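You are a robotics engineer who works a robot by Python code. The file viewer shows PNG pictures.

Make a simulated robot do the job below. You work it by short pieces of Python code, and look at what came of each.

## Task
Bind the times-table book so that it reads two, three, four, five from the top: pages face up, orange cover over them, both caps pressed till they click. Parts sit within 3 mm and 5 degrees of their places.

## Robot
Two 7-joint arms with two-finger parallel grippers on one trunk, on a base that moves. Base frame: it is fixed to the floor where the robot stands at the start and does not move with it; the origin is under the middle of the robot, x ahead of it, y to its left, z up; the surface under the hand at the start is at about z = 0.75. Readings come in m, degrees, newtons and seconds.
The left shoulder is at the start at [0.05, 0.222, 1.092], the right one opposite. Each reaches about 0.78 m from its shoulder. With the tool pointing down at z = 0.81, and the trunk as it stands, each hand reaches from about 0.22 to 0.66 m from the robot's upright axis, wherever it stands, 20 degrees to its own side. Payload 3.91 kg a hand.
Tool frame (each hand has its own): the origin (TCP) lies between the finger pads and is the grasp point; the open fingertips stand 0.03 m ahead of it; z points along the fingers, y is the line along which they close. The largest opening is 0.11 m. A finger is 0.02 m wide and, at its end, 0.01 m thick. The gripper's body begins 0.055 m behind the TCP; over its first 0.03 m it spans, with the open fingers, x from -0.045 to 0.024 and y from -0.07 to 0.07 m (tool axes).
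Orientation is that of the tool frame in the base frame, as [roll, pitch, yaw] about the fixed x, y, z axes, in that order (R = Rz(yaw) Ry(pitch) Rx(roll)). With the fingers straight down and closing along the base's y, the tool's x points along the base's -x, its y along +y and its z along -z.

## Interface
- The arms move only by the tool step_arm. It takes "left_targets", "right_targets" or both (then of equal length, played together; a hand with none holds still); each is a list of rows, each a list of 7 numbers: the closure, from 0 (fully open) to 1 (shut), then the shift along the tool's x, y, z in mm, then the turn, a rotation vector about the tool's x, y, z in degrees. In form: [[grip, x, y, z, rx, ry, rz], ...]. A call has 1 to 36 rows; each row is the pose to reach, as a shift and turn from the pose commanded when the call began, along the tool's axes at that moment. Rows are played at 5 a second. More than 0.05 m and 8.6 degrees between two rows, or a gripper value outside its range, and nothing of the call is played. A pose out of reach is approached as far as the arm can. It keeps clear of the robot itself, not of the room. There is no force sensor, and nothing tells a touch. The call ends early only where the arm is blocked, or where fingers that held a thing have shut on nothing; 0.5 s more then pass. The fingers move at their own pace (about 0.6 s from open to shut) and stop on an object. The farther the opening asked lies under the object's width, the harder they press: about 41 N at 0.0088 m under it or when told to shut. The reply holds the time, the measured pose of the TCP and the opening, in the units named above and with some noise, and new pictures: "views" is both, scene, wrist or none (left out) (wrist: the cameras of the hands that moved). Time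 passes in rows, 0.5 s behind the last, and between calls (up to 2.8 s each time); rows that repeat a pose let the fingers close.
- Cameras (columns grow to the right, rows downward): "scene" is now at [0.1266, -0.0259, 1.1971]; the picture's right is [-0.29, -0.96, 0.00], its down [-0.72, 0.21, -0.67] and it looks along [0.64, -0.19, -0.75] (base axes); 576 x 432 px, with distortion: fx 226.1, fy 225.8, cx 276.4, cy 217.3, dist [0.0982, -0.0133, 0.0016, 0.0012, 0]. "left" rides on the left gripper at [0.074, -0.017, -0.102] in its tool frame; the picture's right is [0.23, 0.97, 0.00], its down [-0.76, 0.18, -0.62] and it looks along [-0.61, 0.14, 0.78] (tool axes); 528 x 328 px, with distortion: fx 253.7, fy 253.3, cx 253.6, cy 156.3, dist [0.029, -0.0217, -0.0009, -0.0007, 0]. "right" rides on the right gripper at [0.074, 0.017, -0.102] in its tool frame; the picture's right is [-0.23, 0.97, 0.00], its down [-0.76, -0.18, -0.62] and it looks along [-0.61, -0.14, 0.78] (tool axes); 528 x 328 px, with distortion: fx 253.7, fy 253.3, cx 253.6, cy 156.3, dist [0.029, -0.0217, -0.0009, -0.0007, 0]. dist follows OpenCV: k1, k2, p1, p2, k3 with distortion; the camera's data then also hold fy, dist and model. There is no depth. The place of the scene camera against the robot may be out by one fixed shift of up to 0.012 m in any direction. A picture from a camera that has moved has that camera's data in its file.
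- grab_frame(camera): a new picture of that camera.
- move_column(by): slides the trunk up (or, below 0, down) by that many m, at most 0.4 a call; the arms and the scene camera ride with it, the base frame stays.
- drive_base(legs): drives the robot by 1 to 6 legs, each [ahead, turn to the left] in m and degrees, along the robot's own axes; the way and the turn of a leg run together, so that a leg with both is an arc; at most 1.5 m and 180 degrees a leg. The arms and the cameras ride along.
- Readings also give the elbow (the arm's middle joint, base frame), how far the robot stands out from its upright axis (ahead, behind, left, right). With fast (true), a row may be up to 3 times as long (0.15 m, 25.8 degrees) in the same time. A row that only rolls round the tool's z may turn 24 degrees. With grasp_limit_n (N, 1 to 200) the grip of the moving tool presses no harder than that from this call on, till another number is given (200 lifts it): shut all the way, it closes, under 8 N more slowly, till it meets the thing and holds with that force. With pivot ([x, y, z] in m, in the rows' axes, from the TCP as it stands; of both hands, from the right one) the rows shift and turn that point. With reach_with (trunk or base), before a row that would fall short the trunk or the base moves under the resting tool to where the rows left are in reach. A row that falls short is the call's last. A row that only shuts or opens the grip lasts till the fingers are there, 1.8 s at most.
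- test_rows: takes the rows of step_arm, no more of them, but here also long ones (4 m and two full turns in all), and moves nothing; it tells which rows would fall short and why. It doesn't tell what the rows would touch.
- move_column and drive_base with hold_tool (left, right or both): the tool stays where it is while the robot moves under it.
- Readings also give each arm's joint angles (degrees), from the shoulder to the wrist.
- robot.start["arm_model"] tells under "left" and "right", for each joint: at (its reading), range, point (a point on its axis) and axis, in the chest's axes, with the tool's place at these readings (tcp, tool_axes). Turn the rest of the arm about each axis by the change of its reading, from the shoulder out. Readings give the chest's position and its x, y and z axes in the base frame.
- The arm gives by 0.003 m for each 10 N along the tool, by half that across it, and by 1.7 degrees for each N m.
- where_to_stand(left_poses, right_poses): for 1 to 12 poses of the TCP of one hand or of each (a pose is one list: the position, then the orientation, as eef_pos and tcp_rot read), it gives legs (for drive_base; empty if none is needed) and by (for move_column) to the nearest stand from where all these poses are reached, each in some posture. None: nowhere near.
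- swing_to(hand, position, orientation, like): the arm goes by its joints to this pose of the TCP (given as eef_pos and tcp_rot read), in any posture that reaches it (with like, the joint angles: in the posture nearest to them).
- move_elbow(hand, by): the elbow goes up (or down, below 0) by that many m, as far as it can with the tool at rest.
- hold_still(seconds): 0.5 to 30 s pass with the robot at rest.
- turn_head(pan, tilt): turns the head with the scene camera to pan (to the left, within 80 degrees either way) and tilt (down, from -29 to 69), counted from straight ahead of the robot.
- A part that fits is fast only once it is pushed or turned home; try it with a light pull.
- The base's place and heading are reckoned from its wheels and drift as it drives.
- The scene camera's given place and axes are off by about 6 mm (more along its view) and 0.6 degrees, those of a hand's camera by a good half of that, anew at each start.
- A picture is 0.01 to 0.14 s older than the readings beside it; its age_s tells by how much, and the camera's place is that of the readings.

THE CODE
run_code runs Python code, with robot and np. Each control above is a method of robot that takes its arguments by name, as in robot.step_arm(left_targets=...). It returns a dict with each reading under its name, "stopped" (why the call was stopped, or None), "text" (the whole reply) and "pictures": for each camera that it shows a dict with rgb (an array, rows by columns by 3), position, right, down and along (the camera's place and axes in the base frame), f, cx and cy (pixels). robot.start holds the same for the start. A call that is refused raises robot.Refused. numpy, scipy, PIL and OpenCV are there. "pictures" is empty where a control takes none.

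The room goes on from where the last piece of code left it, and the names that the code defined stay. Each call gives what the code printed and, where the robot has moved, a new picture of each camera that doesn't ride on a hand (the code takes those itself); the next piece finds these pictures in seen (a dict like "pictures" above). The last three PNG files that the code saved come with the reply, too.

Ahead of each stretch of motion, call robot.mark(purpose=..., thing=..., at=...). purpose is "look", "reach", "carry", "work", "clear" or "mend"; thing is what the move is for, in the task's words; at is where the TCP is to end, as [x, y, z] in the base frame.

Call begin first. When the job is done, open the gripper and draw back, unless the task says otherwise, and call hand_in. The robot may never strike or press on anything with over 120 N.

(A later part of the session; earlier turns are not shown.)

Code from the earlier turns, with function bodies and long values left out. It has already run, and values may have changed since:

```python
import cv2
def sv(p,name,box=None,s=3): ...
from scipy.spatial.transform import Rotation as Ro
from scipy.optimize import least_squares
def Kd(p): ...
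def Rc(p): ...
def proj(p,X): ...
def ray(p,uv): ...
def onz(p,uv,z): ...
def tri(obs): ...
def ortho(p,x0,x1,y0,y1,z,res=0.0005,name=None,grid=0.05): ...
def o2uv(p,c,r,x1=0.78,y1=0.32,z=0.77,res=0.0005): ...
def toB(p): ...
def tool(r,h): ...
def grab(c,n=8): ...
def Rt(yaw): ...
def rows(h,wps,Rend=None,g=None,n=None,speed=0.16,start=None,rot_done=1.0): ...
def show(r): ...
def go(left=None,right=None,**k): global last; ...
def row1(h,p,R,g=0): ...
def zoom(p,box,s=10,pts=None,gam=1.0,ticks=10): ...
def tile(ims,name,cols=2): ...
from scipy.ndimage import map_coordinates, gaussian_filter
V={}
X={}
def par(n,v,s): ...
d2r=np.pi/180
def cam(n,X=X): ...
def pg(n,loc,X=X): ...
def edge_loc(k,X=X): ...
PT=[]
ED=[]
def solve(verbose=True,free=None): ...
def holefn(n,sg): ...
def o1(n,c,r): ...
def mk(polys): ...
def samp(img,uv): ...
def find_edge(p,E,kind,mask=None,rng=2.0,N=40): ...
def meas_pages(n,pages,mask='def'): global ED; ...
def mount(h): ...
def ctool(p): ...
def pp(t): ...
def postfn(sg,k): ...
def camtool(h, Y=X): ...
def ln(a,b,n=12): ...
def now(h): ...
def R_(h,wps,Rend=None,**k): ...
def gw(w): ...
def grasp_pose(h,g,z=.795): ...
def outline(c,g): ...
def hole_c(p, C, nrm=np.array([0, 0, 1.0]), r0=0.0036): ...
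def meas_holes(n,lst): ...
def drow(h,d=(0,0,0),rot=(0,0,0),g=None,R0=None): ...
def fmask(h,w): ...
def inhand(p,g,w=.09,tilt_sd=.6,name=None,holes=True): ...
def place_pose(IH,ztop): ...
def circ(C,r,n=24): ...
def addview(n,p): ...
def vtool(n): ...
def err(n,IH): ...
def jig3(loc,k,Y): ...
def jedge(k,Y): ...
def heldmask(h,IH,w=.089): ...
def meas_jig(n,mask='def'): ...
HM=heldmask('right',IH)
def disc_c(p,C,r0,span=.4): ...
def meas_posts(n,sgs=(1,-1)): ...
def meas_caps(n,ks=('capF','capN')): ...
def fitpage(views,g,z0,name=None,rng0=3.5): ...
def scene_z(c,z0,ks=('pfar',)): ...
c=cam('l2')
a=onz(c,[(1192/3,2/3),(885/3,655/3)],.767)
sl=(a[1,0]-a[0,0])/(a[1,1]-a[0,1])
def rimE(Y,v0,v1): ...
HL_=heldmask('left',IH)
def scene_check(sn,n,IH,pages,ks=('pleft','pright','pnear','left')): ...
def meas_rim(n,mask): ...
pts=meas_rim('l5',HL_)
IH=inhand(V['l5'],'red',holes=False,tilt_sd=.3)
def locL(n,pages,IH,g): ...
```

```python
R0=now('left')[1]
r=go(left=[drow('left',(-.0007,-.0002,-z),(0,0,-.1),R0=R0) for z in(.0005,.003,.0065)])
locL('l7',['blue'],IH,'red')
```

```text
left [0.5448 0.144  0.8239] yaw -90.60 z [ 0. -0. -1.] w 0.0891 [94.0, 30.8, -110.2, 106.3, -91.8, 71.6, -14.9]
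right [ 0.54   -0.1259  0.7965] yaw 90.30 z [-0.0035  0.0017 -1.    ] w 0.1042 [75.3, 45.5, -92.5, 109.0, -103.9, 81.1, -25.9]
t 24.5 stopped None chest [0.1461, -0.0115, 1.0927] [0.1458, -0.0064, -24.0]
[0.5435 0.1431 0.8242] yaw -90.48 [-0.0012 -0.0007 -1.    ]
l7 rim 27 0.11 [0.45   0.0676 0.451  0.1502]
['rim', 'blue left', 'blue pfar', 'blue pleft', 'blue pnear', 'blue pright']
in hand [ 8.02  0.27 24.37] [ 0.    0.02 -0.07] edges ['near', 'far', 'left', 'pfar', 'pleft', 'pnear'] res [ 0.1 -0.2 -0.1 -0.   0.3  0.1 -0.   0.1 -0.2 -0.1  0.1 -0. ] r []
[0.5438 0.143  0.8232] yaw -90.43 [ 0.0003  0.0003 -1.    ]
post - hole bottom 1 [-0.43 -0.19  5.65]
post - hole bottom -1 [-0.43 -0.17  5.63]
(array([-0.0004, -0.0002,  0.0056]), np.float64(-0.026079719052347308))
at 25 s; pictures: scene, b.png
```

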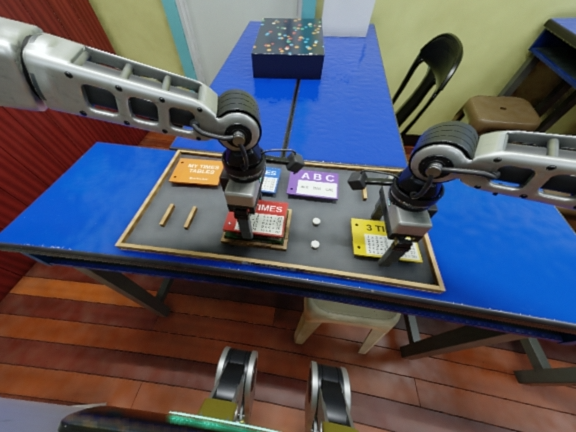

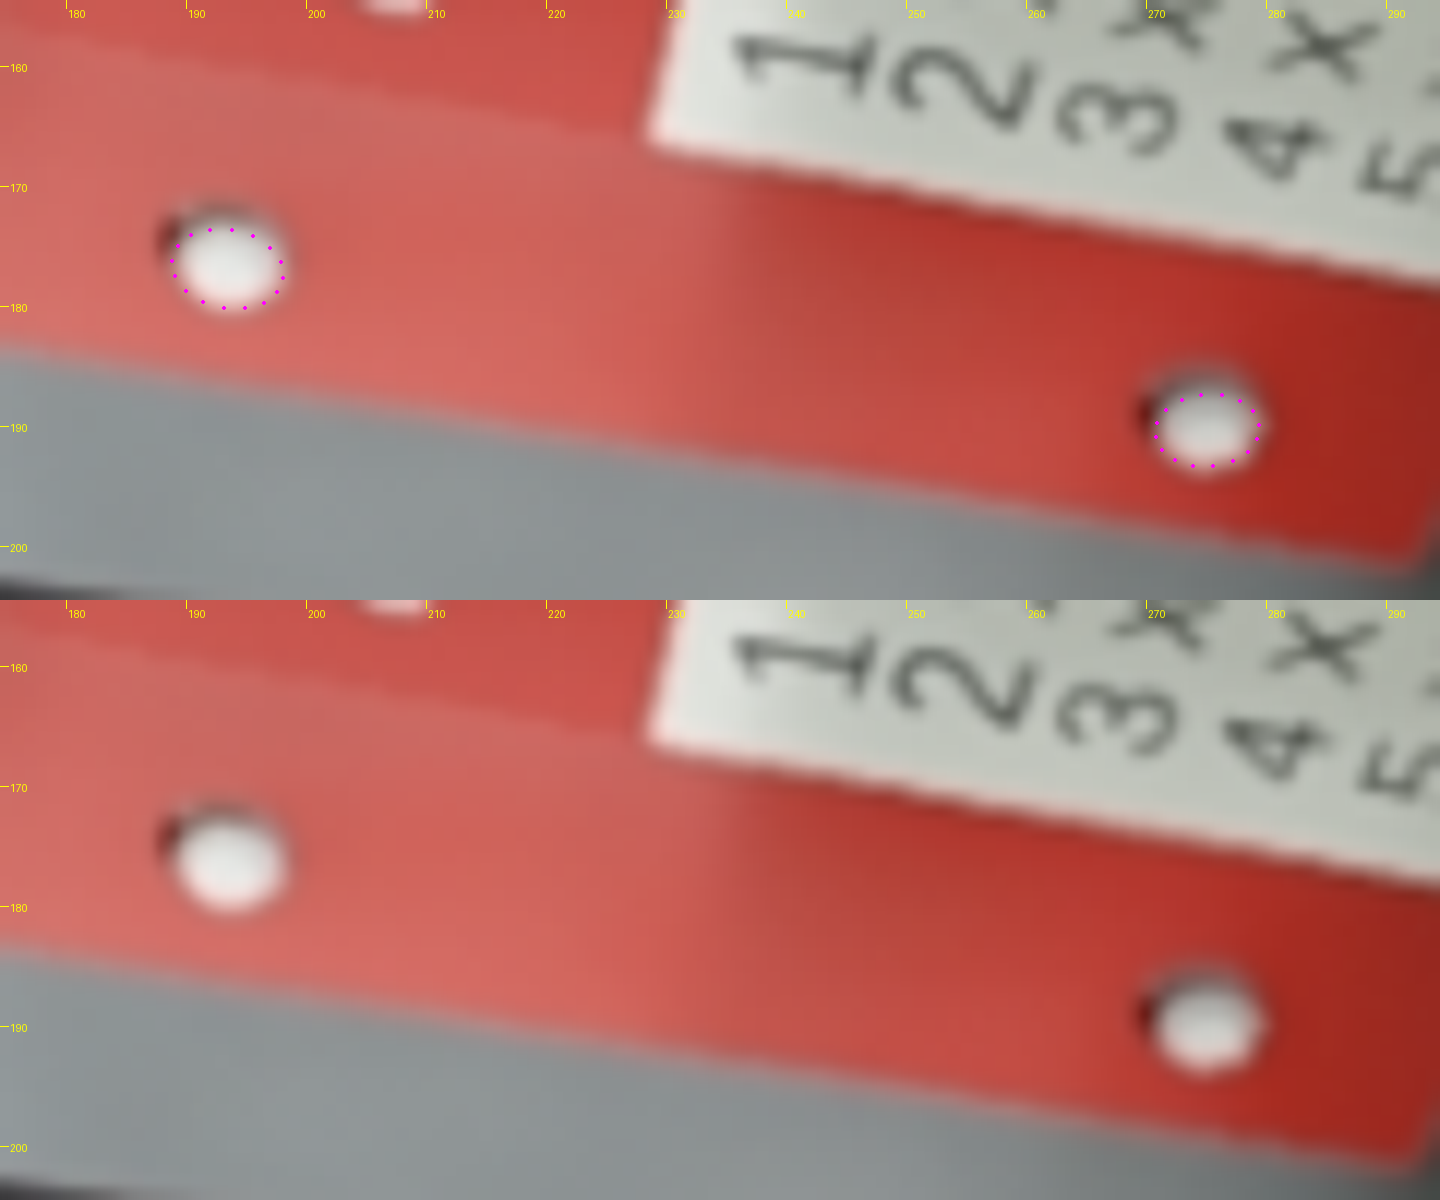

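```python
R0=now('left')[1]
r=go(left=[drow('left',(-.0004,-.0001,-z),R0=R0) for z in(.005,.012,.0175)]+[drow('left',(-.0004,-.0001,-.0178),R0=R0)])
addview('l8',grab('left'))
robot.mark(purpose="clear",thing="four-times page",at=toB([.5432,.1428,.8055]))
r=go(left=[drow('left',g=gw(.104))])
addview('l9',grab('left'))
for n,m in [('l8',HL_),('l9',fmask('left',.104))]:
    meas_rim(n,m); solve(False,['v_'+n])
    for it in range(2): meas_pages(n,['blue'],m); meas_jig(n,m|HL_); solve(False,['v_'+n])
    pp(vtool(n)); fitpage([(cam(n),fmask('left',.104),['pfar','pleft','pnear','pright','far'])],'red',.7805)
zoom(V['l9'],(0,0,528,240),3).save('a.png')
addview('r10',grab('right')); m=fmask('right',.104)
meas_holes('r10',[('yellow',1),('yellow',-1)]); solve(False,['v_r10']); meas_pages('r10',['yellow'],m); meas_rim('r10',m); solve(False,['v_r10','yellow']); pp(vtool('r10'))
inhand(V['r10'],'yellow',.104,name='b.png')
```

```text
left [0.5425 0.1454 0.8062] yaw -90.50 z [ 0.0053  0.0017 -1.    ] w 0.0891 [92.2, 30.3, -111.2, 105.8, -94.1, 70.1, -14.2]
right [ 0.5398 -0.1259  0.7968] yaw 90.30 z [-0.0035  0.0017 -1.    ] w 0.1042 [75.2, 45.5, -92.6, 109.0, -103.9, 81.0, -25.9]
t 25.6 stopped None chest [0.1457, -0.0113, 1.0928] [0.1458, -0.0064, -24.0]
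left [0.5421 0.1442 0.8067] yaw -90.60 z [-0.0018 -0.0035 -1.    ] w 0.1044 [91.9, 30.2, -111.2, 105.3, -93.8, 70.0, -14.6]
right [ 0.5398 -0.126   0.7966] yaw 90.30 z [-0.0035  0.0017 -1.    ] w 0.1042 [75.3, 45.5, -92.5, 109.0, -103.9, 81.1, -25.9]
t 26.3 stopped None chest [0.146, -0.0115, 1.0926] [0.1458, -0.0065, -24.0]
l8 rim 30 0.14 [0.4513 0.0657 0.4525 0.1455]
[0.543  0.1428 0.8075] yaw -90.45 [ 0.0059 -0.0001 -1.    ]
red [542.84 135.02 783.29] [-0.26 -0.69 -0.5 ] ['pfar', 'pleft', 'pnear', 'pright', 'far'] [-0.   0.1 -0.1  0.1  0.1 -0.1  0.   0.  -0.  -0.1]
l9 rim 28 0.11 [0.4506 0.0643 0.4519 0.1414]
[0.5436 0.1428 0.8051] yaw -90.49 [-0.003  -0.0026 -1.    ]
red [543.87 135.25 780.7 ] [-0.56 -0.45 -1.16] ['pfar', 'pleft', 'pnear', 'pright', 'far'] [-0.1  0.2 -0.1  0.1  0.1 -0.2 -0.   0.  -0.1  0. ]
r10 yellow 1 [291.065   25.2302] r 3.20 e 0.04
r10 yellow -1 [178.8116  53.4462] r 3.20 e 0.08
r10 rim 28 0.12 [ 0.4502 -0.0508  0.4493 -0.1201]
[ 0.5412 -0.1254  0.7971] yaw 90.31 [-0.0067  0.0061 -1.    ]
in hand [-8.47 -0.89 25.22] [-0.39 -0.15  0.08] edges ['near', 'far', 'left', 'pfar', 'pleft', 'pnear'] res [-0.1 -0.1  0.1 -0.1 -0.5 -0.5  0.1  0.1  0.2  0.3  0.2  0.1  0.2 -0.1 -0.5 -0.1] r [np.float64(3.2), np.float64(3.19)]
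at 26 s; pictures: scene, a.png, b.png
```

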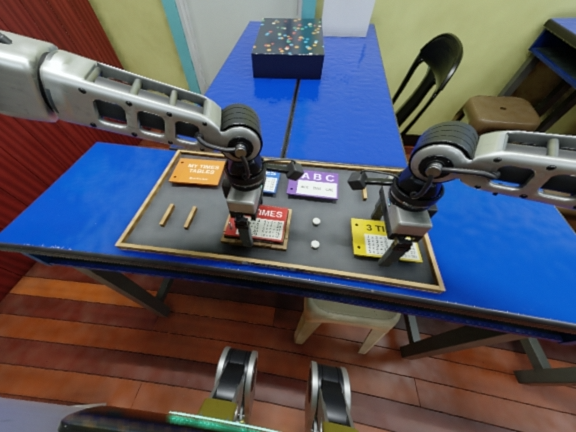

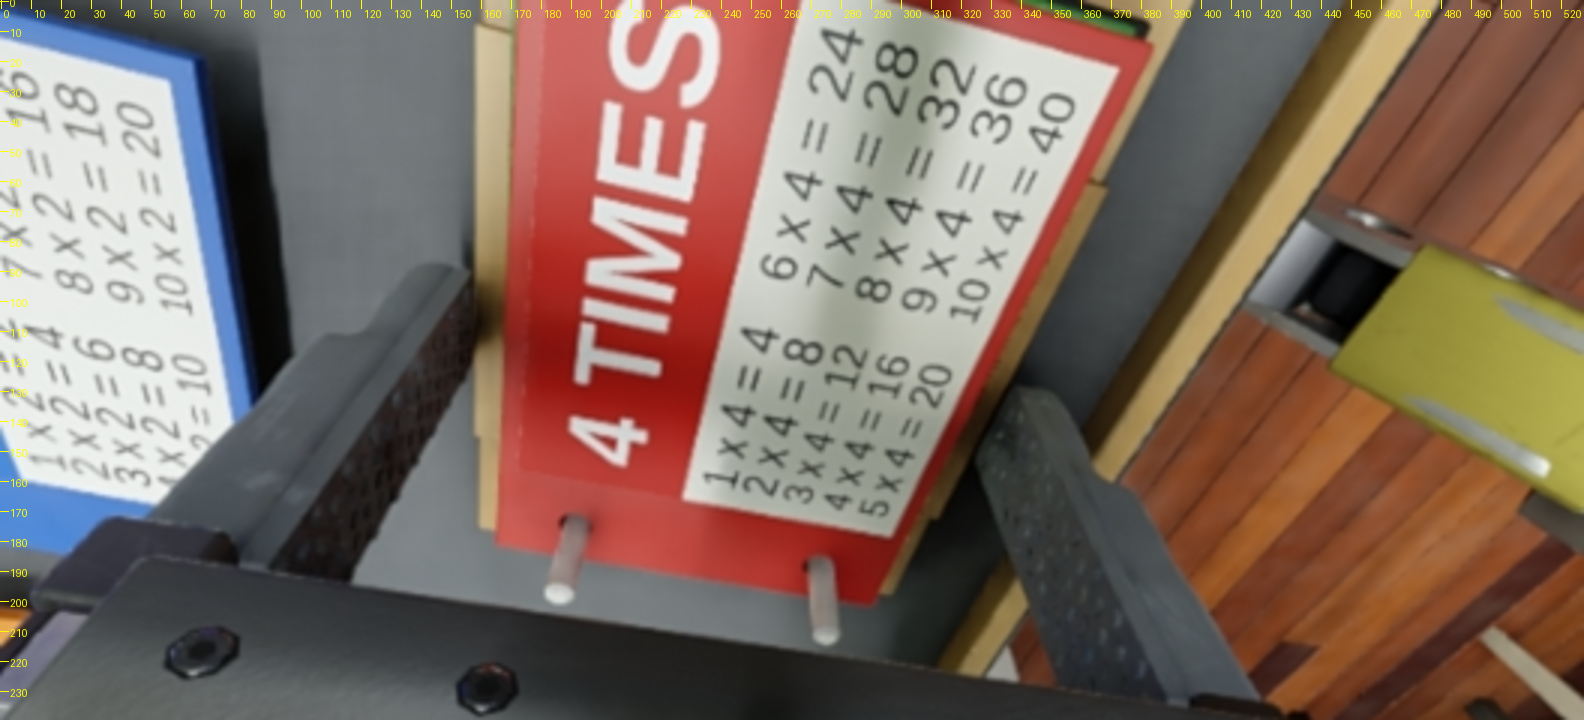

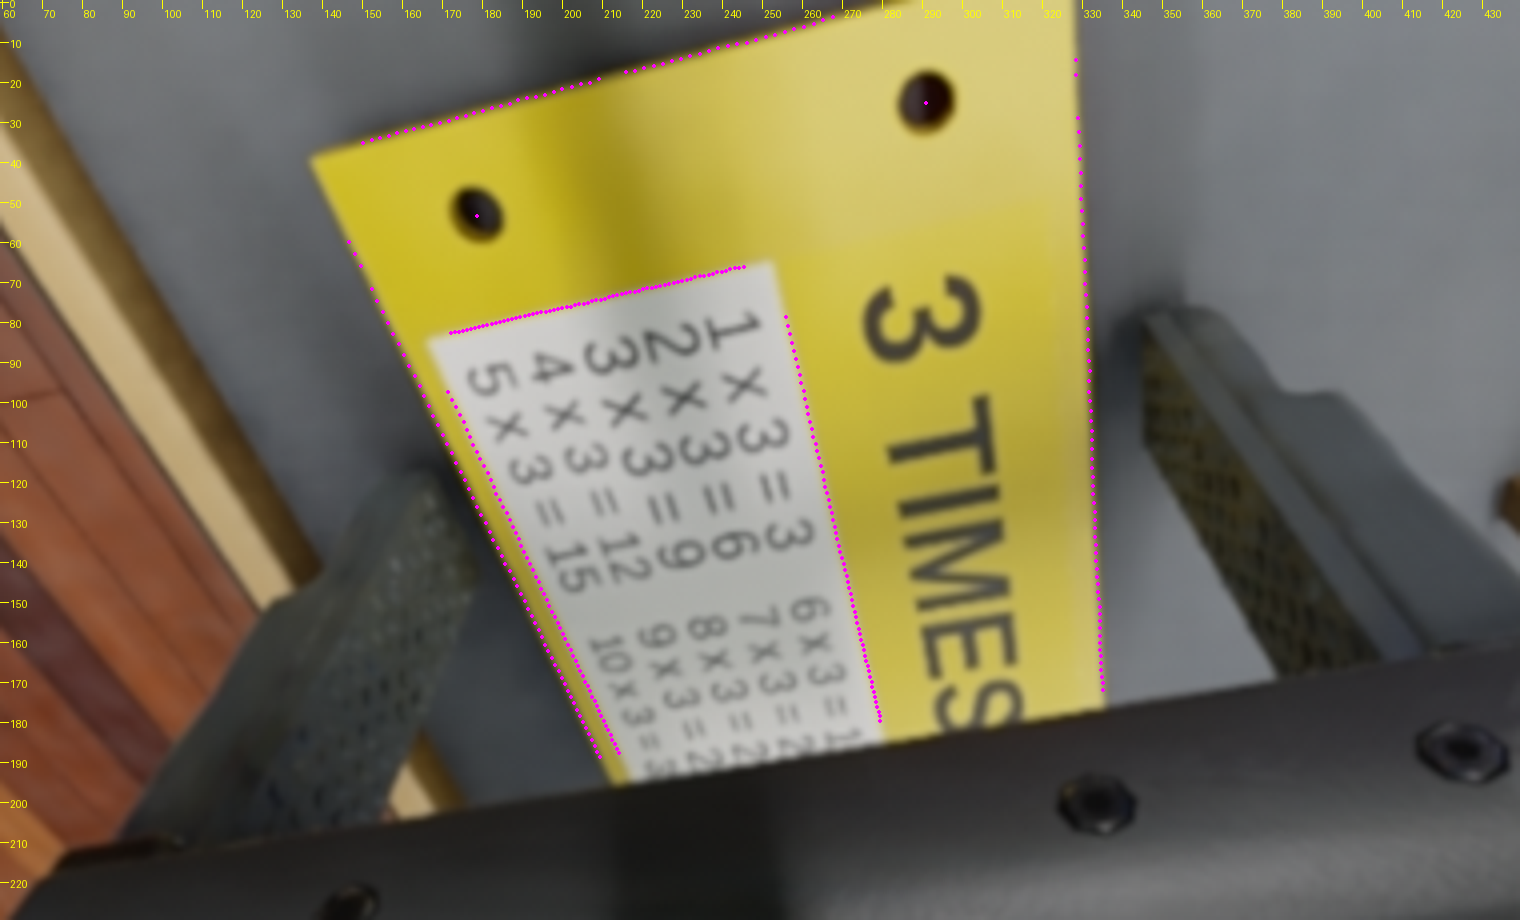

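```python
meas_posts('l9'); meas_posts('l8'); 
p0,_=now('left'); wait=np.array([.68,.30,.85]); R0=now('right')[1]
robot.mark(purpose="clear",thing="four-times page (left hand); right hand grips the three-times page",at=toB(wait))
L_=R_('left',[p0+[0,0,.02],p0+[.012,.014,.042],p0+[.07,.085,.05],wait],Rt(-92.7),n=10)
Rr_=[drow('right',np.array([-.0007,0,-.0002])*min(1,i/4),np.array([-.3,-.35,0])*min(1,i/4),R0=R0,g=gw(w)) for i,w in enumerate([.104]*7+[.098,.09,.078],1)]
r=go(left=L_,right=Rr_,grasp_limit_n=20)
assert .086<r['right_gripper_width']<.091
addview('l10',grab('left'))
IH=inhand(grab('right'),'yellow')
pt,Rg=place_pose(IH,.810); p0,_=now('right'); pp((pt,Rg)); d=pt-p0
robot.mark(purpose="carry",thing="three-times page",at=toB(pt))
w=[p0+[0,0,.014],np.r_[(p0+.2*d)[:2],.836],np.r_[(p0+.6*d)[:2],.848],np.r_[(p0+.97*d)[:2],.844],pt]
r=go(right=R_('right',w,Rg,n=13))
def locR(n,IH,g,pages=('blue','purple')):
    addview(n,grab('right')); pp(ctool(V[n])); m=heldmask('right',IH)
    meas_rim(n,m)
    if proj(cam(n),holefn('purple',1)(X))[0,0]<515: meas_holes(n,[('purple',1)])
    solve(False,['v_'+n])
    for it in range(3): meas_pages(n,list(pages),m); meas_jig(n,m); solve(False,['v_'+n])
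    print([e[4] for e in ED if e[0]==n])
    inhand(V[n],g,holes=False,tilt_sd=1); e=err(n,IH); print(e)
    c=cam(n); pts=np.concatenate([proj(c,circ(postfn(s,1)(X),.0029,16)) for s in(1,-1)])
    zoom(c,(160,0,315,80),10,pts).save('b.png'); return e
locR('r11',IH,'yellow')
```

```text
l9 post 1 [185.8431 197.4495] r 2.80 e 0.13
l9 post -1 [275.044  211.2816] r 2.88 e 0.36
l8 post 1 [187.1563 194.4532] r 2.80 e 0.13
l8 post -1 [275.1944 208.4279] r 2.94 e 0.47
left [0.6795 0.303  0.8499] yaw -92.40 z [-0.0019 -0.0034 -1.    ] w 0.1044 [94.3, 39.2, -107.8, 73.6, -82.2, 76.6, -59.0]
right [ 0.5418 -0.1263  0.7955] yaw 90.30 z [-0.0017 -0.0052 -1.    ] w 0.089 [75.4, 45.2, -92.6, 109.0, -104.1, 81.5, -25.6]
t 28.6 stopped None chest [0.1463, -0.0116, 1.0915] [0.1458, -0.0064, -24.0]
in hand [-8.45 -0.21 23.72] [ 0.07 -1.07  0.03] edges ['near', 'far', 'left', 'pfar', 'pleft', 'pnear'] res [ 0.  -0.1  0.  -0.2 -0.6 -0.5  0.1  0.1  0.2  0.3  0.2  0.1  0.3 -0.2 -0.4 -0.1] r [np.float64(3.22), np.float64(3.17)]
[0.5437 0.1433 0.8337] yaw 89.41 [-0.0187 -0.001  -0.9998]
left [0.6795 0.3029 0.8498] yaw -92.30 z [ 0.0001  0.0017 -1.    ] w 0.1044 [94.4, 39.2, -107.9, 73.8, -82.3, 76.5, -58.8]
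right [0.5424 0.1411 0.8341] yaw 89.80 z [-0.0175 -0.0052 -0.9998] w 0.089 [79.9, -3.5, -90.7, 77.3, -98.9, 88.0, -9.1]
t 31.6 stopped None chest [0.1463, -0.0116, 1.0913] [0.1458, -0.0064, -24.0]
[0.5421 0.1424 0.8354] yaw 89.74 [-0.0172 -0.0031 -0.9998]
r11 rim 27 0.08 [0.4521 0.2136 0.4511 0.1365]
r11 purple 1 [498.0661 130.575 ] r 2.95 e 0.13
['rim', 'blue right', 'blue pfar', 'blue pnear', 'blue pright', 'jig PnearL']
in hand [-8.75 -0.37 24.54] [ 0.39 -0.44 -0.03] edges ['near', 'pfar', 'pleft', 'pnear'] res [-0.1 -0.1  0.  -0.  -0.1  0.1  0.1  0.1] r []
[0.5424 0.1422 0.8348] yaw 89.73 [-0.0166 -0.0034 -0.9999]
post - hole bottom 1 [ 1.52  0.97 -6.51]
post - hole bottom -1 [ 1.52  1.28 -6.39]
(array([ 0.0015,  0.0011, -0.0064]), np.float64(-0.3156902683785106))
at 32 s; pictures: scene, b.png
```

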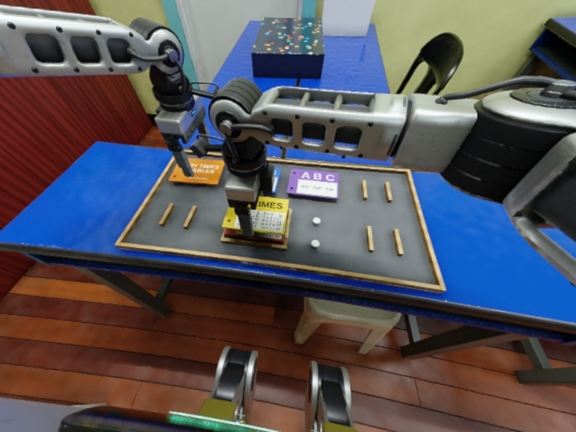

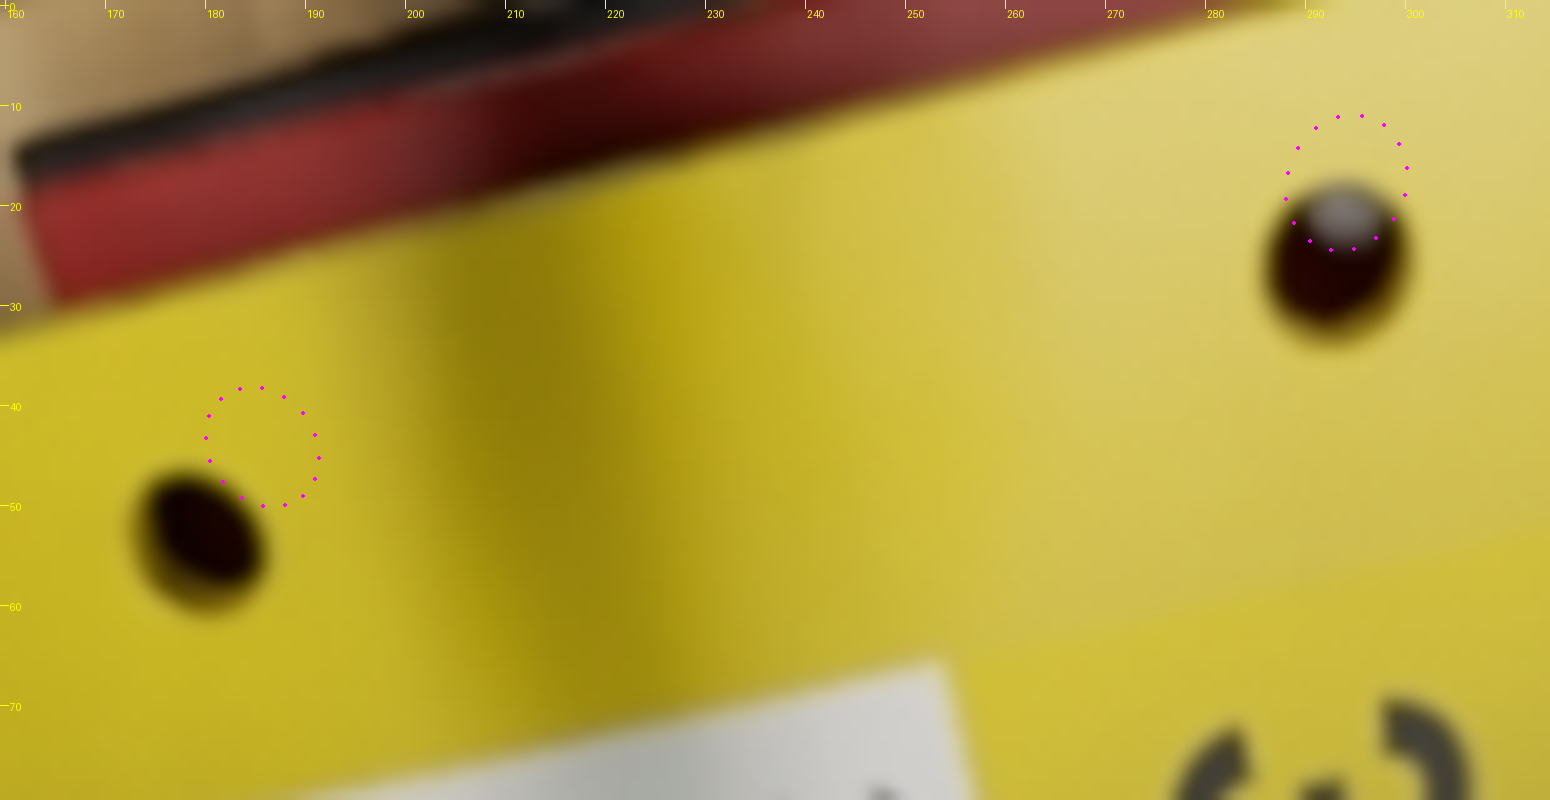

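```python
IH=inhand(V['r11'],'yellow',holes=False,tilt_sd=.25)
def corr(h,n,IH,ztop,fr=(1,)):
    t,R=vtool(n); pt,Rg=place_pose(IH,ztop); rv=Ro.from_matrix(Rg@R.T).as_rotvec(degrees=True); print('corr',(pt-t)*1e3,rv)
    return [drow(h,(pt-t)*[1,1,f],rv,R0=R) for f in fr]
robot.mark(purpose="carry",thing="three-times page",at=toB([.5434,.1435,.811]))
r=go(right=corr('right','r11',IH,.806,(.5,1)))
locR('r12',IH,'yellow')
```

```text
in hand [-8.88 -0.4  24.9 ] [ 0.08 -0.05  0.07] edges ['near', 'pfar', 'pleft', 'pnear'] res [-0.1 -0.1 -0.   0.1 -0.2  0.2  0.1  0.1] r []
corr [ 1.1177  1.4919 -3.8649] [ 0.1085 -0.8958 -0.3505]
left [0.6794 0.3029 0.8498] yaw -92.30 z [ 0. -0. -1.] w 0.1044 [94.4, 39.2, -107.9, 73.8, -82.3, 76.5, -58.8]
right [0.5426 0.1434 0.8301] yaw 89.30 z [ 0. -0. -1.] w 0.089 [79.7, -3.7, -91.2, 77.5, -100.0, 87.3, -8.1]
t 32.3 stopped None chest [0.1463, -0.0116, 1.0913] [0.1458, -0.0064, -24.0]
[0.5415 0.1442 0.832 ] yaw 89.08 [-0.0004 -0.0001 -1.    ]
r12 rim 28 0.12 [0.4514 0.2176 0.4499 0.1433]
r12 purple 1 [496.258  131.4269] r 2.89 e 0.18
['rim', 'blue right', 'blue pfar', 'blue pnear', 'blue pright', 'jig PnearL']
in hand [-8.37 -0.15 23.21] [ 0.84 -1.52 -0.23] edges ['near', 'far', 'pfar', 'pleft', 'pnear'] res [-0.1  0.  -0.2  0.   0.3  0.   0.1 -0.1  0.1  0.1] r []
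[0.543  0.1443 0.8319] yaw 89.18 [ 0.0015 -0.0007 -1.    ]
post - hole bottom 1 [ 0.34 -0.45 -2.6 ]
post - hole bottom -1 [ 0.34 -0.64 -2.46]
(array([ 0.0003, -0.0005, -0.0025]), np.float64(0.19687519503107717))
at 32 s; pictures: scene, b.png
```

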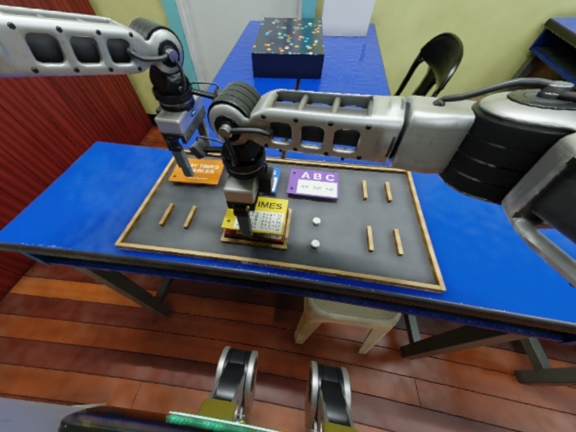

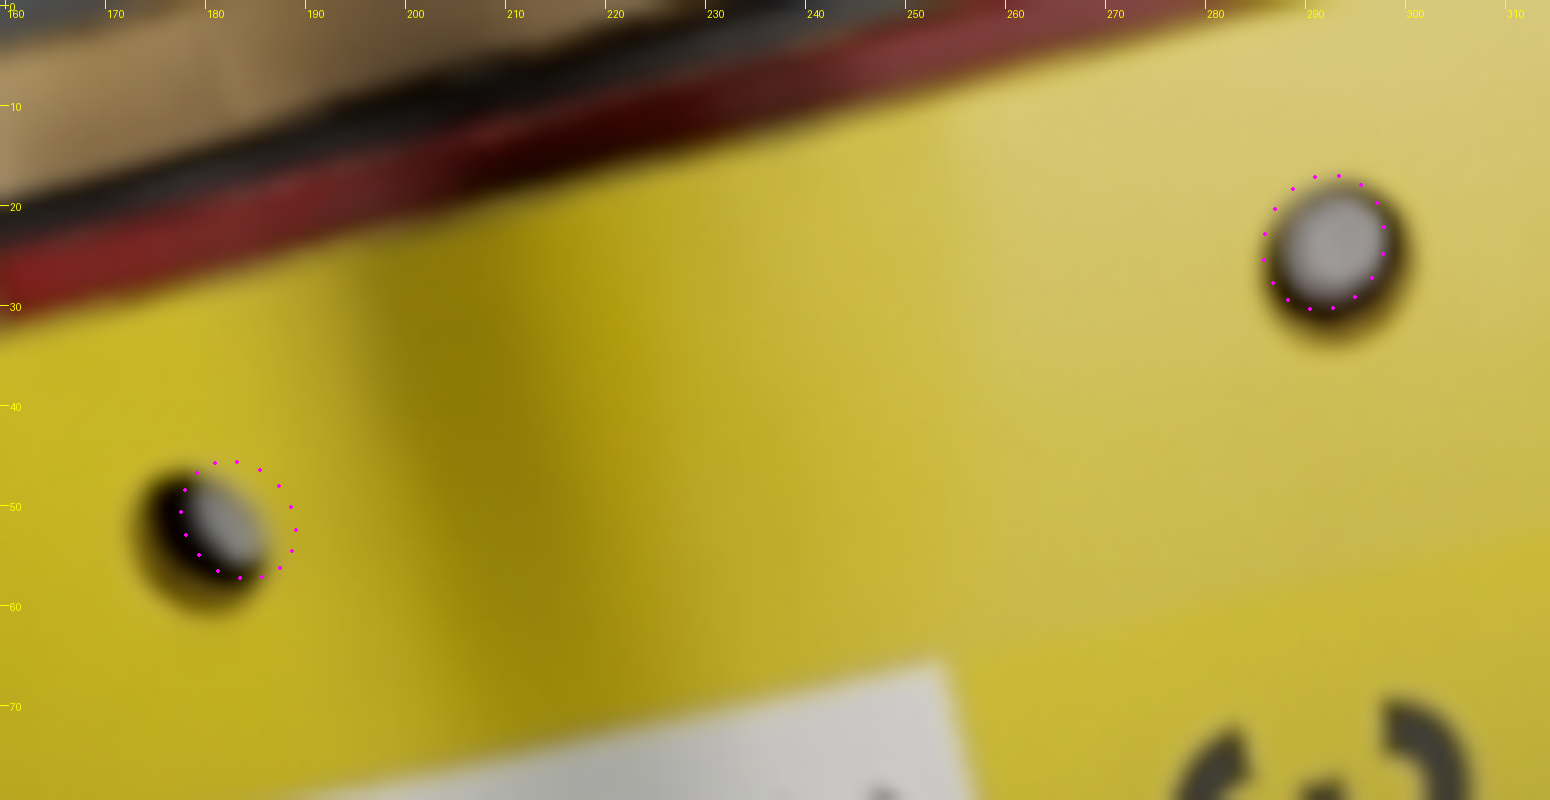

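```python
R0=now('right')[1]
r=go(right=[drow('right',(.0007,-.0004,-z),(0,0,.1),R0=R0) for z in(.0012,.004,.009)])
locR('r13',IH,'yellow')
```

```text
left [0.6794 0.3029 0.8499] yaw -92.30 z [ 0. -0. -1.] w 0.1044 [94.4, 39.2, -107.9, 73.8, -82.3, 76.5, -58.8]
right [0.5439 0.1427 0.8222] yaw 89.20 z [ 0. -0. -1.] w 0.089 [78.8, -3.7, -91.9, 76.9, -100.7, 86.3, -8.5]
t 33.3 stopped None chest [0.1463, -0.0116, 1.0913] [0.1458, -0.0064, -24.0]
[0.5439 0.1434 0.822 ] yaw 89.23 [ 0.0011  0.0015 -1.    ]
r13 rim 27 0.1 [0.4528 0.2167 0.4517 0.1423]
r13 purple 1 [504.8586 138.3488] r 2.97 e 0.18
['rim', 'blue right', 'blue pfar', 'blue pnear', 'blue pright', 'jig PnearL']
in hand [-7.98  0.06 21.62] [ 0.74 -2.9  -0.19] edges ['near', 'far', 'pfar', 'pleft', 'pnear'] res [-0.1  0.  -0.  -0.2  0.4  0.1  0.3 -0.3  0.1  0.2] r []
[0.544  0.1434 0.822 ] yaw 89.23 [ 0.0021  0.0009 -1.    ]
post - hole bottom 1 [-0.64  0.36  7.25]
post - hole bottom -1 [-0.64  0.22  7.41]
(array([-0.0006,  0.0003,  0.0073]), np.float64(0.15025148853986584))
at 33 s; pictures: scene, b.png
```

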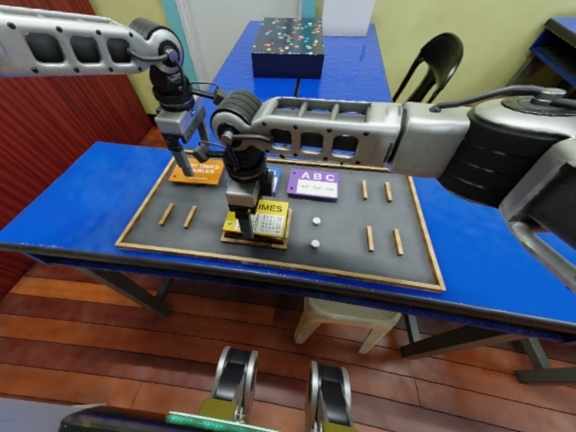

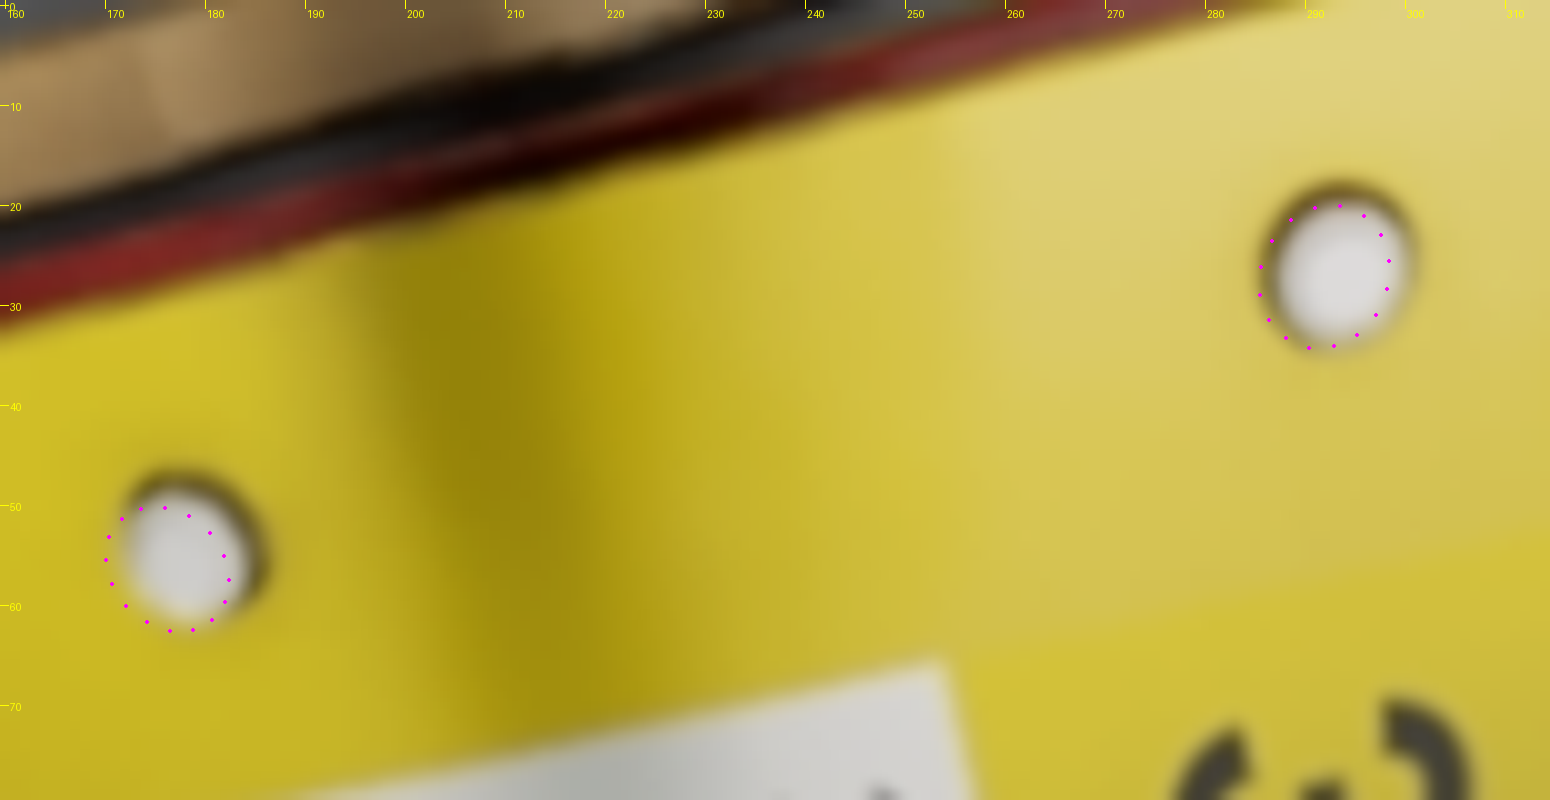

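```python
R0=now('right')[1]
r=go(right=[drow('right',(0,.0001,-z),R0=R0) for z in(.005,.0107)]+[drow('right',(0,.0001,-.0107),R0=R0,g=gw(.104))])
addview('r14',grab('right')); m=fmask('right',.104); HMy=heldmask('right',IH,.104)
meas_rim('r14',m); solve(False,['v_r14'])
for it in range(3): meas_pages('r14',['blue','purple'],m); meas_jig('r14',HMy); solve(False,['v_r14'])
print([e[4] for e in ED if e[0]=='r14']); pp(vtool('r14'))
for n in ['r7','r8','l7','l8','l9','r13','r14']:
    c=cam(n)
    for sg in(1,-1):
        uv,rr,e=disc_c(c,postfn(sg,1)(X),.003,.6); print(n,sg,np.round((onz(c,uv,X['zb'][1])-postfn(sg,1)(X))[0,:2]*1e3,2),round(rr*1e3,2),round(e*1e3,2))
c=cam('r14'); fitpage([(c,m,['pfar','pleft','pnear','left','near'])],'yellow',.785)
zoom(c,(100,0,400,200),5,np.concatenate([proj(c,circ(postfn(s,1)(X),.0029)) for s in(1,-1)])).save('c.png')
```

```text
left [0.6794 0.3028 0.8499] yaw -92.30 z [ 0. -0. -1.] w 0.1044 [94.4, 39.2, -107.9, 73.8, -82.3, 76.5, -58.8]
right [0.5438 0.1437 0.8114] yaw 89.20 z [-0.0017  0.     -1.    ] w 0.1039 [77.9, -3.9, -92.7, 76.2, -101.4, 85.4, -8.8]
t 34.2 stopped None chest [0.1463, -0.0116, 1.0913] [0.1458, -0.0064, -24.0]
r14 rim 26 0.07 [0.4536 0.2201 0.4524 0.1512]
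['rim', 'blue right', 'blue pfar', 'blue pnear', 'blue pright', 'jig Wfar', 'jig PfarL', 'jig PfarR', 'jig PnearL']
[0.544  0.1436 0.8119] yaw 89.19 [ 0.0003 -0.0001 -1.    ]
r7 1 [-0.03 -0.  ] 2.87 0.05
r7 -1 [ 0.07 -0.02] 2.88 0.08
r8 1 [-0.14 -0.02] 2.85 0.28
r8 -1 [-0.06  0.03] 2.9 0.09
l7 1 [-0.08 -0.32] 2.76 0.18
l7 -1 [-0.12 -0.14] 2.87 0.25
l8 1 [ 0.23 -0.09] 2.8 0.13
l8 -1 [ 0.3  -0.06] 2.94 0.47
l9 1 [ 0.99 -0.38] 2.8 0.13
l9 -1 [1.03 0.11] 2.88 0.36
r13 1 [0.76 0.01] 2.71 0.06
r13 -1 [1.03 0.25] 2.87 0.12
r14 1 [ 0.97 -0.11] 2.86 0.05
r14 -1 [1.11 0.31] 2.89 0.14
yellow [544.02 135.38 786.78] [-0.43 -1.93 -0.75] ['pfar', 'pleft', 'pnear', 'left', 'near'] [ 0.   0.1  0.4 -0.   0.3  0.1 -0.2 -0.  -0.2  0.1]
at 34 s; pictures: scene, c.png
```

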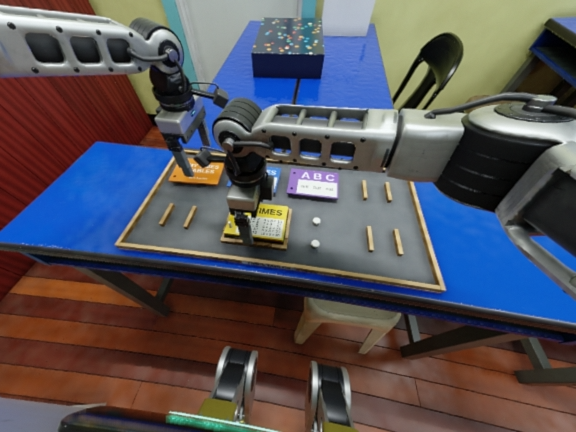

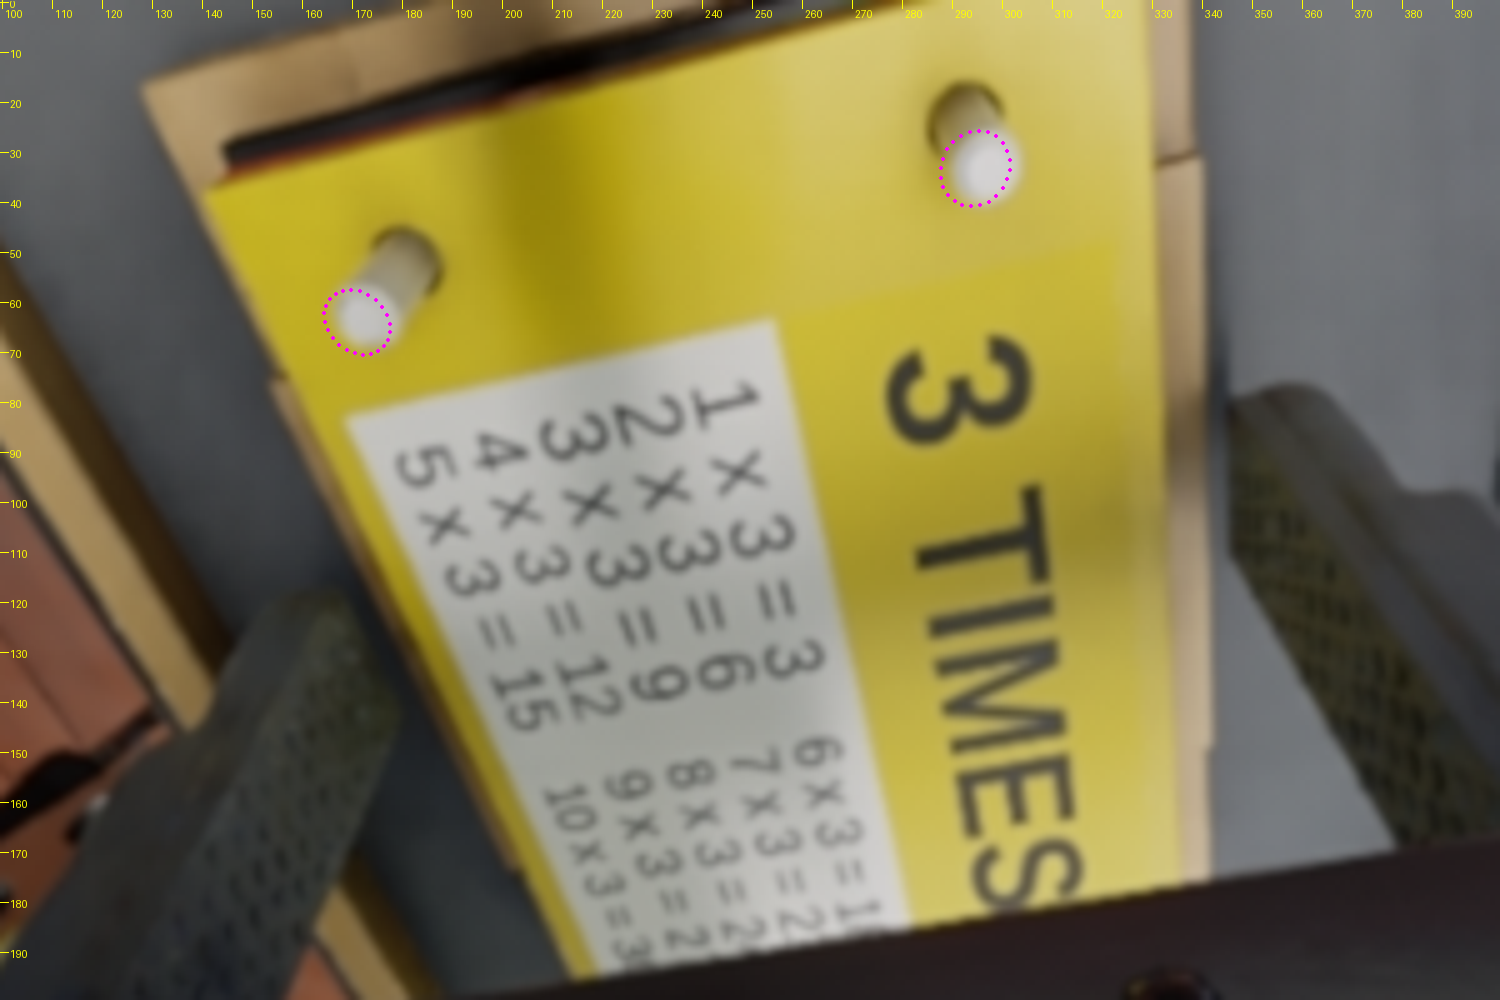

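```python
PT[:]=[q for q in PT if not(q[0] in('l9','l8') and q[4]=='post')]
meas_holes('l10',[('orange',1),('orange',-1)]); solve(False,['v_l10']); meas_pages('l10',['orange'],fmask('left',.104))
solve(['bind','zb','blue','orange','m_left','m_right','zp'])
PT[:]=[q for q in PT if q[4]!='post']
def set_bind(n):
    c=cam(n); Q=[]
    for sg in(1,-1):
        uv,rr,e=disc_c(c,postfn(sg,1)(X),.003,.6); Q.append(onz(c,uv,X['zb'][1])[0]); print(sg,np.round((Q[-1]-postfn(sg,1)(X)[0])*1e3,2),round(rr*1e3,2),round(e*1e3,2))
    d=Q[0]-Q[1]; a=np.arctan2(d[1],d[0]); m=(Q[0]+Q[1])/2
    X['bind']=np.array([m[0]+np.sin(a)*X['hole'][1],m[1]-np.cos(a)*X['hole'][1],a]); print('bind',X['bind'],np.linalg.norm(d))
set_bind('r14')
p0,_=now('right'); waitR=np.array([.555,-.115,.84])
pl=pg('blue',[0,.002])[0]; pl[2]=.7967; Rl=Rt(-90+X['blue'][2]/d2r); q0,_=now('left')
robot.mark(purpose="reach",thing="two-times page (left hand); right hand draws clear",at=toB(pl))
r=go(right=R_('right',[p0+[0,-.003,.018],p0+[.002,-.05,.032],waitR],Rt(89.2),n=11),
     left=R_('left',[np.r_[(.3*q0+.7*pl)[:2],.842],pl+[0,.003,.02],pl],Rl,n=12))
addview('l11',grab('left')); m=fmask('left',.104)
inhand(V['l11'],'blue',.104,holes=False) if False else None
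c=cam('l11'); zoom(c,(0,0,528,240),3,outline(c,'blue')).save('a.png')
```

```text
l10 orange 1 [194.791  158.9607] r 3.07 e 0.17
l10 orange -1 [256.1864 165.7831] r 3.15 e 0.19
cost 80.856612743222 n 980
m_left [ 2.59 -3.91 -0.11 -2.49  2.5  -0.72] +- [0.27 0.45 0.61 1.35 1.29 1.27]
m_right [-0.2   2.48 -1.35 -1.46 -4.23 -4.46] +- [0.25 0.44 0.61 1.18 1.15 1.23]
orange [690.12 323.21  41.83] +- [0.46 0.47 2.6 ]
blue [686.53 169.61 -46.73] +- [0.34 0.32 1.69]
zp [771.8] +- [0.72]
bind [542.88 134.87  -9.41] +- [0.28 0.3  2.09]
zb [771.22 800.65] +- [0.96 0.74]
  big ('r4', 'post', 0.5) [-1.43  0.09]
  big ('s0', 'orange far', 0.3) [-0.82 -0.4 ]
1 [ 0.98 -0.06  0.  ] 2.87 0.05
-1 [1.09 0.37 0.  ] 2.89 0.14
bind [ 0.5435  0.135  -0.0172] 0.055870043288477673
left [0.6866 0.1731 0.7979] yaw -92.80 z [-0.0036 -0.0016 -1.    ] w 0.1044 [87.7, 19.7, -108.5, 64.6, -83.4, 71.7, -48.3]
right [ 0.554  -0.1158  0.8383] yaw 89.20 z [-0.0017  0.     -1.    ] w 0.1039 [80.1, 43.4, -90.2, 108.0, -99.0, 85.5, -24.7]
t 37.0 stopped None chest [0.1466, -0.0122, 1.0935] [0.1458, -0.0064, -24.0]
at 37 s; pictures: scene, a.png
```

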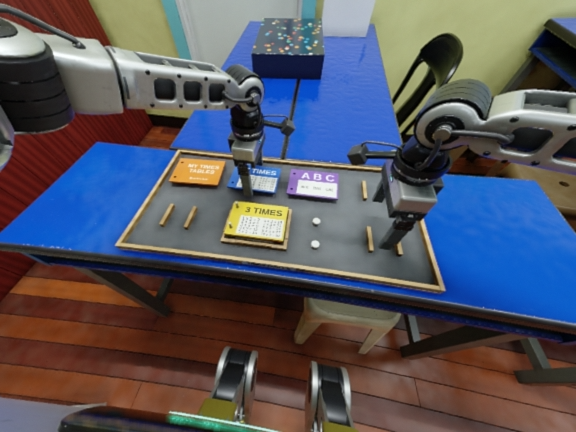

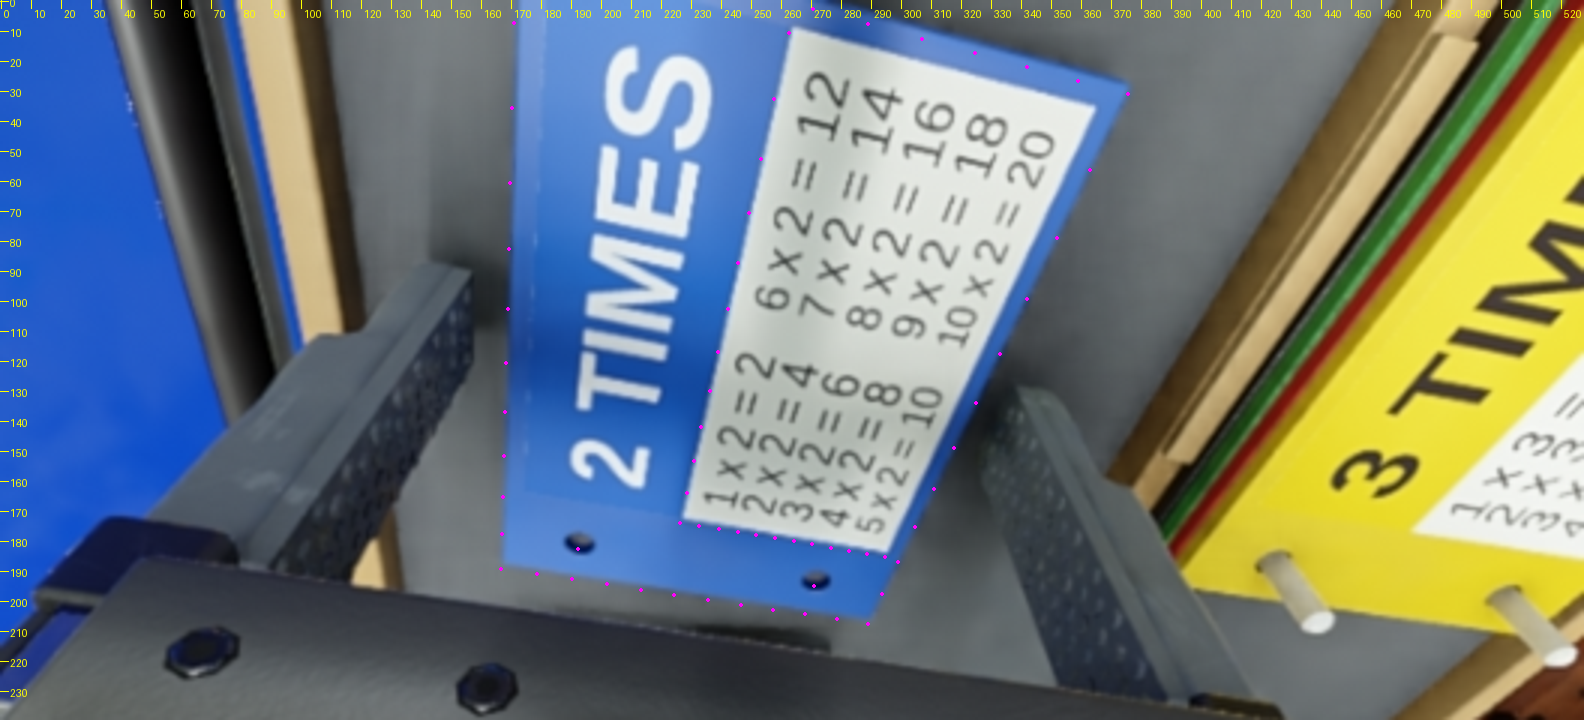

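```python
import inspect
def inhand(p,g,w=.09,tilt_sd=.3,name=None,holes=False,off=.008,rng=3.0,ks=None):
    h=p['cam']; c=camtool(h); c['rgb']=p['rgb']; c['rgbf']=p['rgbf']; s=1 if h=='right' else -1
    R0=Rt(90*s).T; x0=np.array([-s*off,0,.025,0,0,0]); x=x0.copy(); mask=fmask(h,w)
    def T(x,loc): loc=np.atleast_2d(loc); return np.c_[loc,np.zeros(len(loc))]@(R0@Ro.from_rotvec(x[3:]).as_matrix()).T+x[:3]
    if ks is None: ks=['near','far','left','right']+([] if g=='orange' else ['pfar','pleft','pnear','pright'])
    for it in range(4):
        ed=[];pts=[]
        for k in ks:
            m=find_edge(c,T(x,edge_loc(k)),k,mask,rng=rng if it<2 else 2,N=70)
            if m is not None: ed.append((k,m[0])); pts+=list(m[1])
        def f(x):
            o=[(x-x0)/np.array([.005,.002,.002,tilt_sd*d2r,tilt_sd*d2r,1*d2r])]
            for k,nm in ed:
                E=(T(x,edge_loc(k))-c['position'])@Rc(c).T; l=np.cross(*E); l/=np.hypot(l[0],l[1]); o.append(nm@l*c['f']/.25)
            return np.concatenate(o)
        so=least_squares(f,x,x_scale=1e-3,loss='soft_l1',f_scale=2); x=so.x
    print('in hand',np.round(x[:3]*1e3,2),np.round(x[3:]/d2r,2),'edges',[e[0] for e in ed],'res',np.round(so.fun[6:]*.25,1))
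    if name:
        for sg in(1,-1): pts+=list(proj(c,T(x,circ([sg*X['hole'][0],X['hole'][1],0],.0035,12)[:,:2])))
        zoom(c,(60,0,440,230),4,pts).save(name)
    return x[:3],R0@Ro.from_rotvec(x[3:]).as_matrix()
ih=inhand(V['l11'],'blue',.104,off=.003,name='a.png')
m=fmask('left',.104)
for it in range(3): meas_pages('l11',['blue'],m); solve(False,['v_l11'])
pp(vtool('l11'))
c=cam('l11'); pts=np.concatenate([proj(c,circ(postfn(s,1)(X),.003,16)) for s in(1,-1)]+[proj(c,circ(np.r_[postfn(s,1)(X)[0,:2],.7855],.0035,16)) for s in(1,-1)])
zoom(c,(370,0,528,235),6,pts,gam=.7).save('b.png')
scene_z(c,.7855,('pfar','pleft','left'))
```

```text
in hand [ 1.5   0.08 25.73] [ 0.14 -0.06  0.09] edges ['near', 'far', 'left', 'right', 'pfar', 'pleft', 'pnear', 'pright'] res [ 0.1 -0.  -0.2  0.1  0.1  0.  -0.6 -0.5 -0.   0.1 -0.  -0.1  0.1 -0.   0.6  0.5]
[0.6868 0.1709 0.7976] yaw -92.79 [-0.0021  0.0004 -1.    ]
pfar [0.5505 0.1598 0.7849]
pfar [0.5502 0.1412 0.7848]
pleft [0.5186 0.1742 0.7847]
pleft [0.5392 0.1739 0.7848]
left [0.5191 0.1979 0.7847]
left [0.5663 0.197  0.7849]
at 37 s; pictures: a.png, b.png
```

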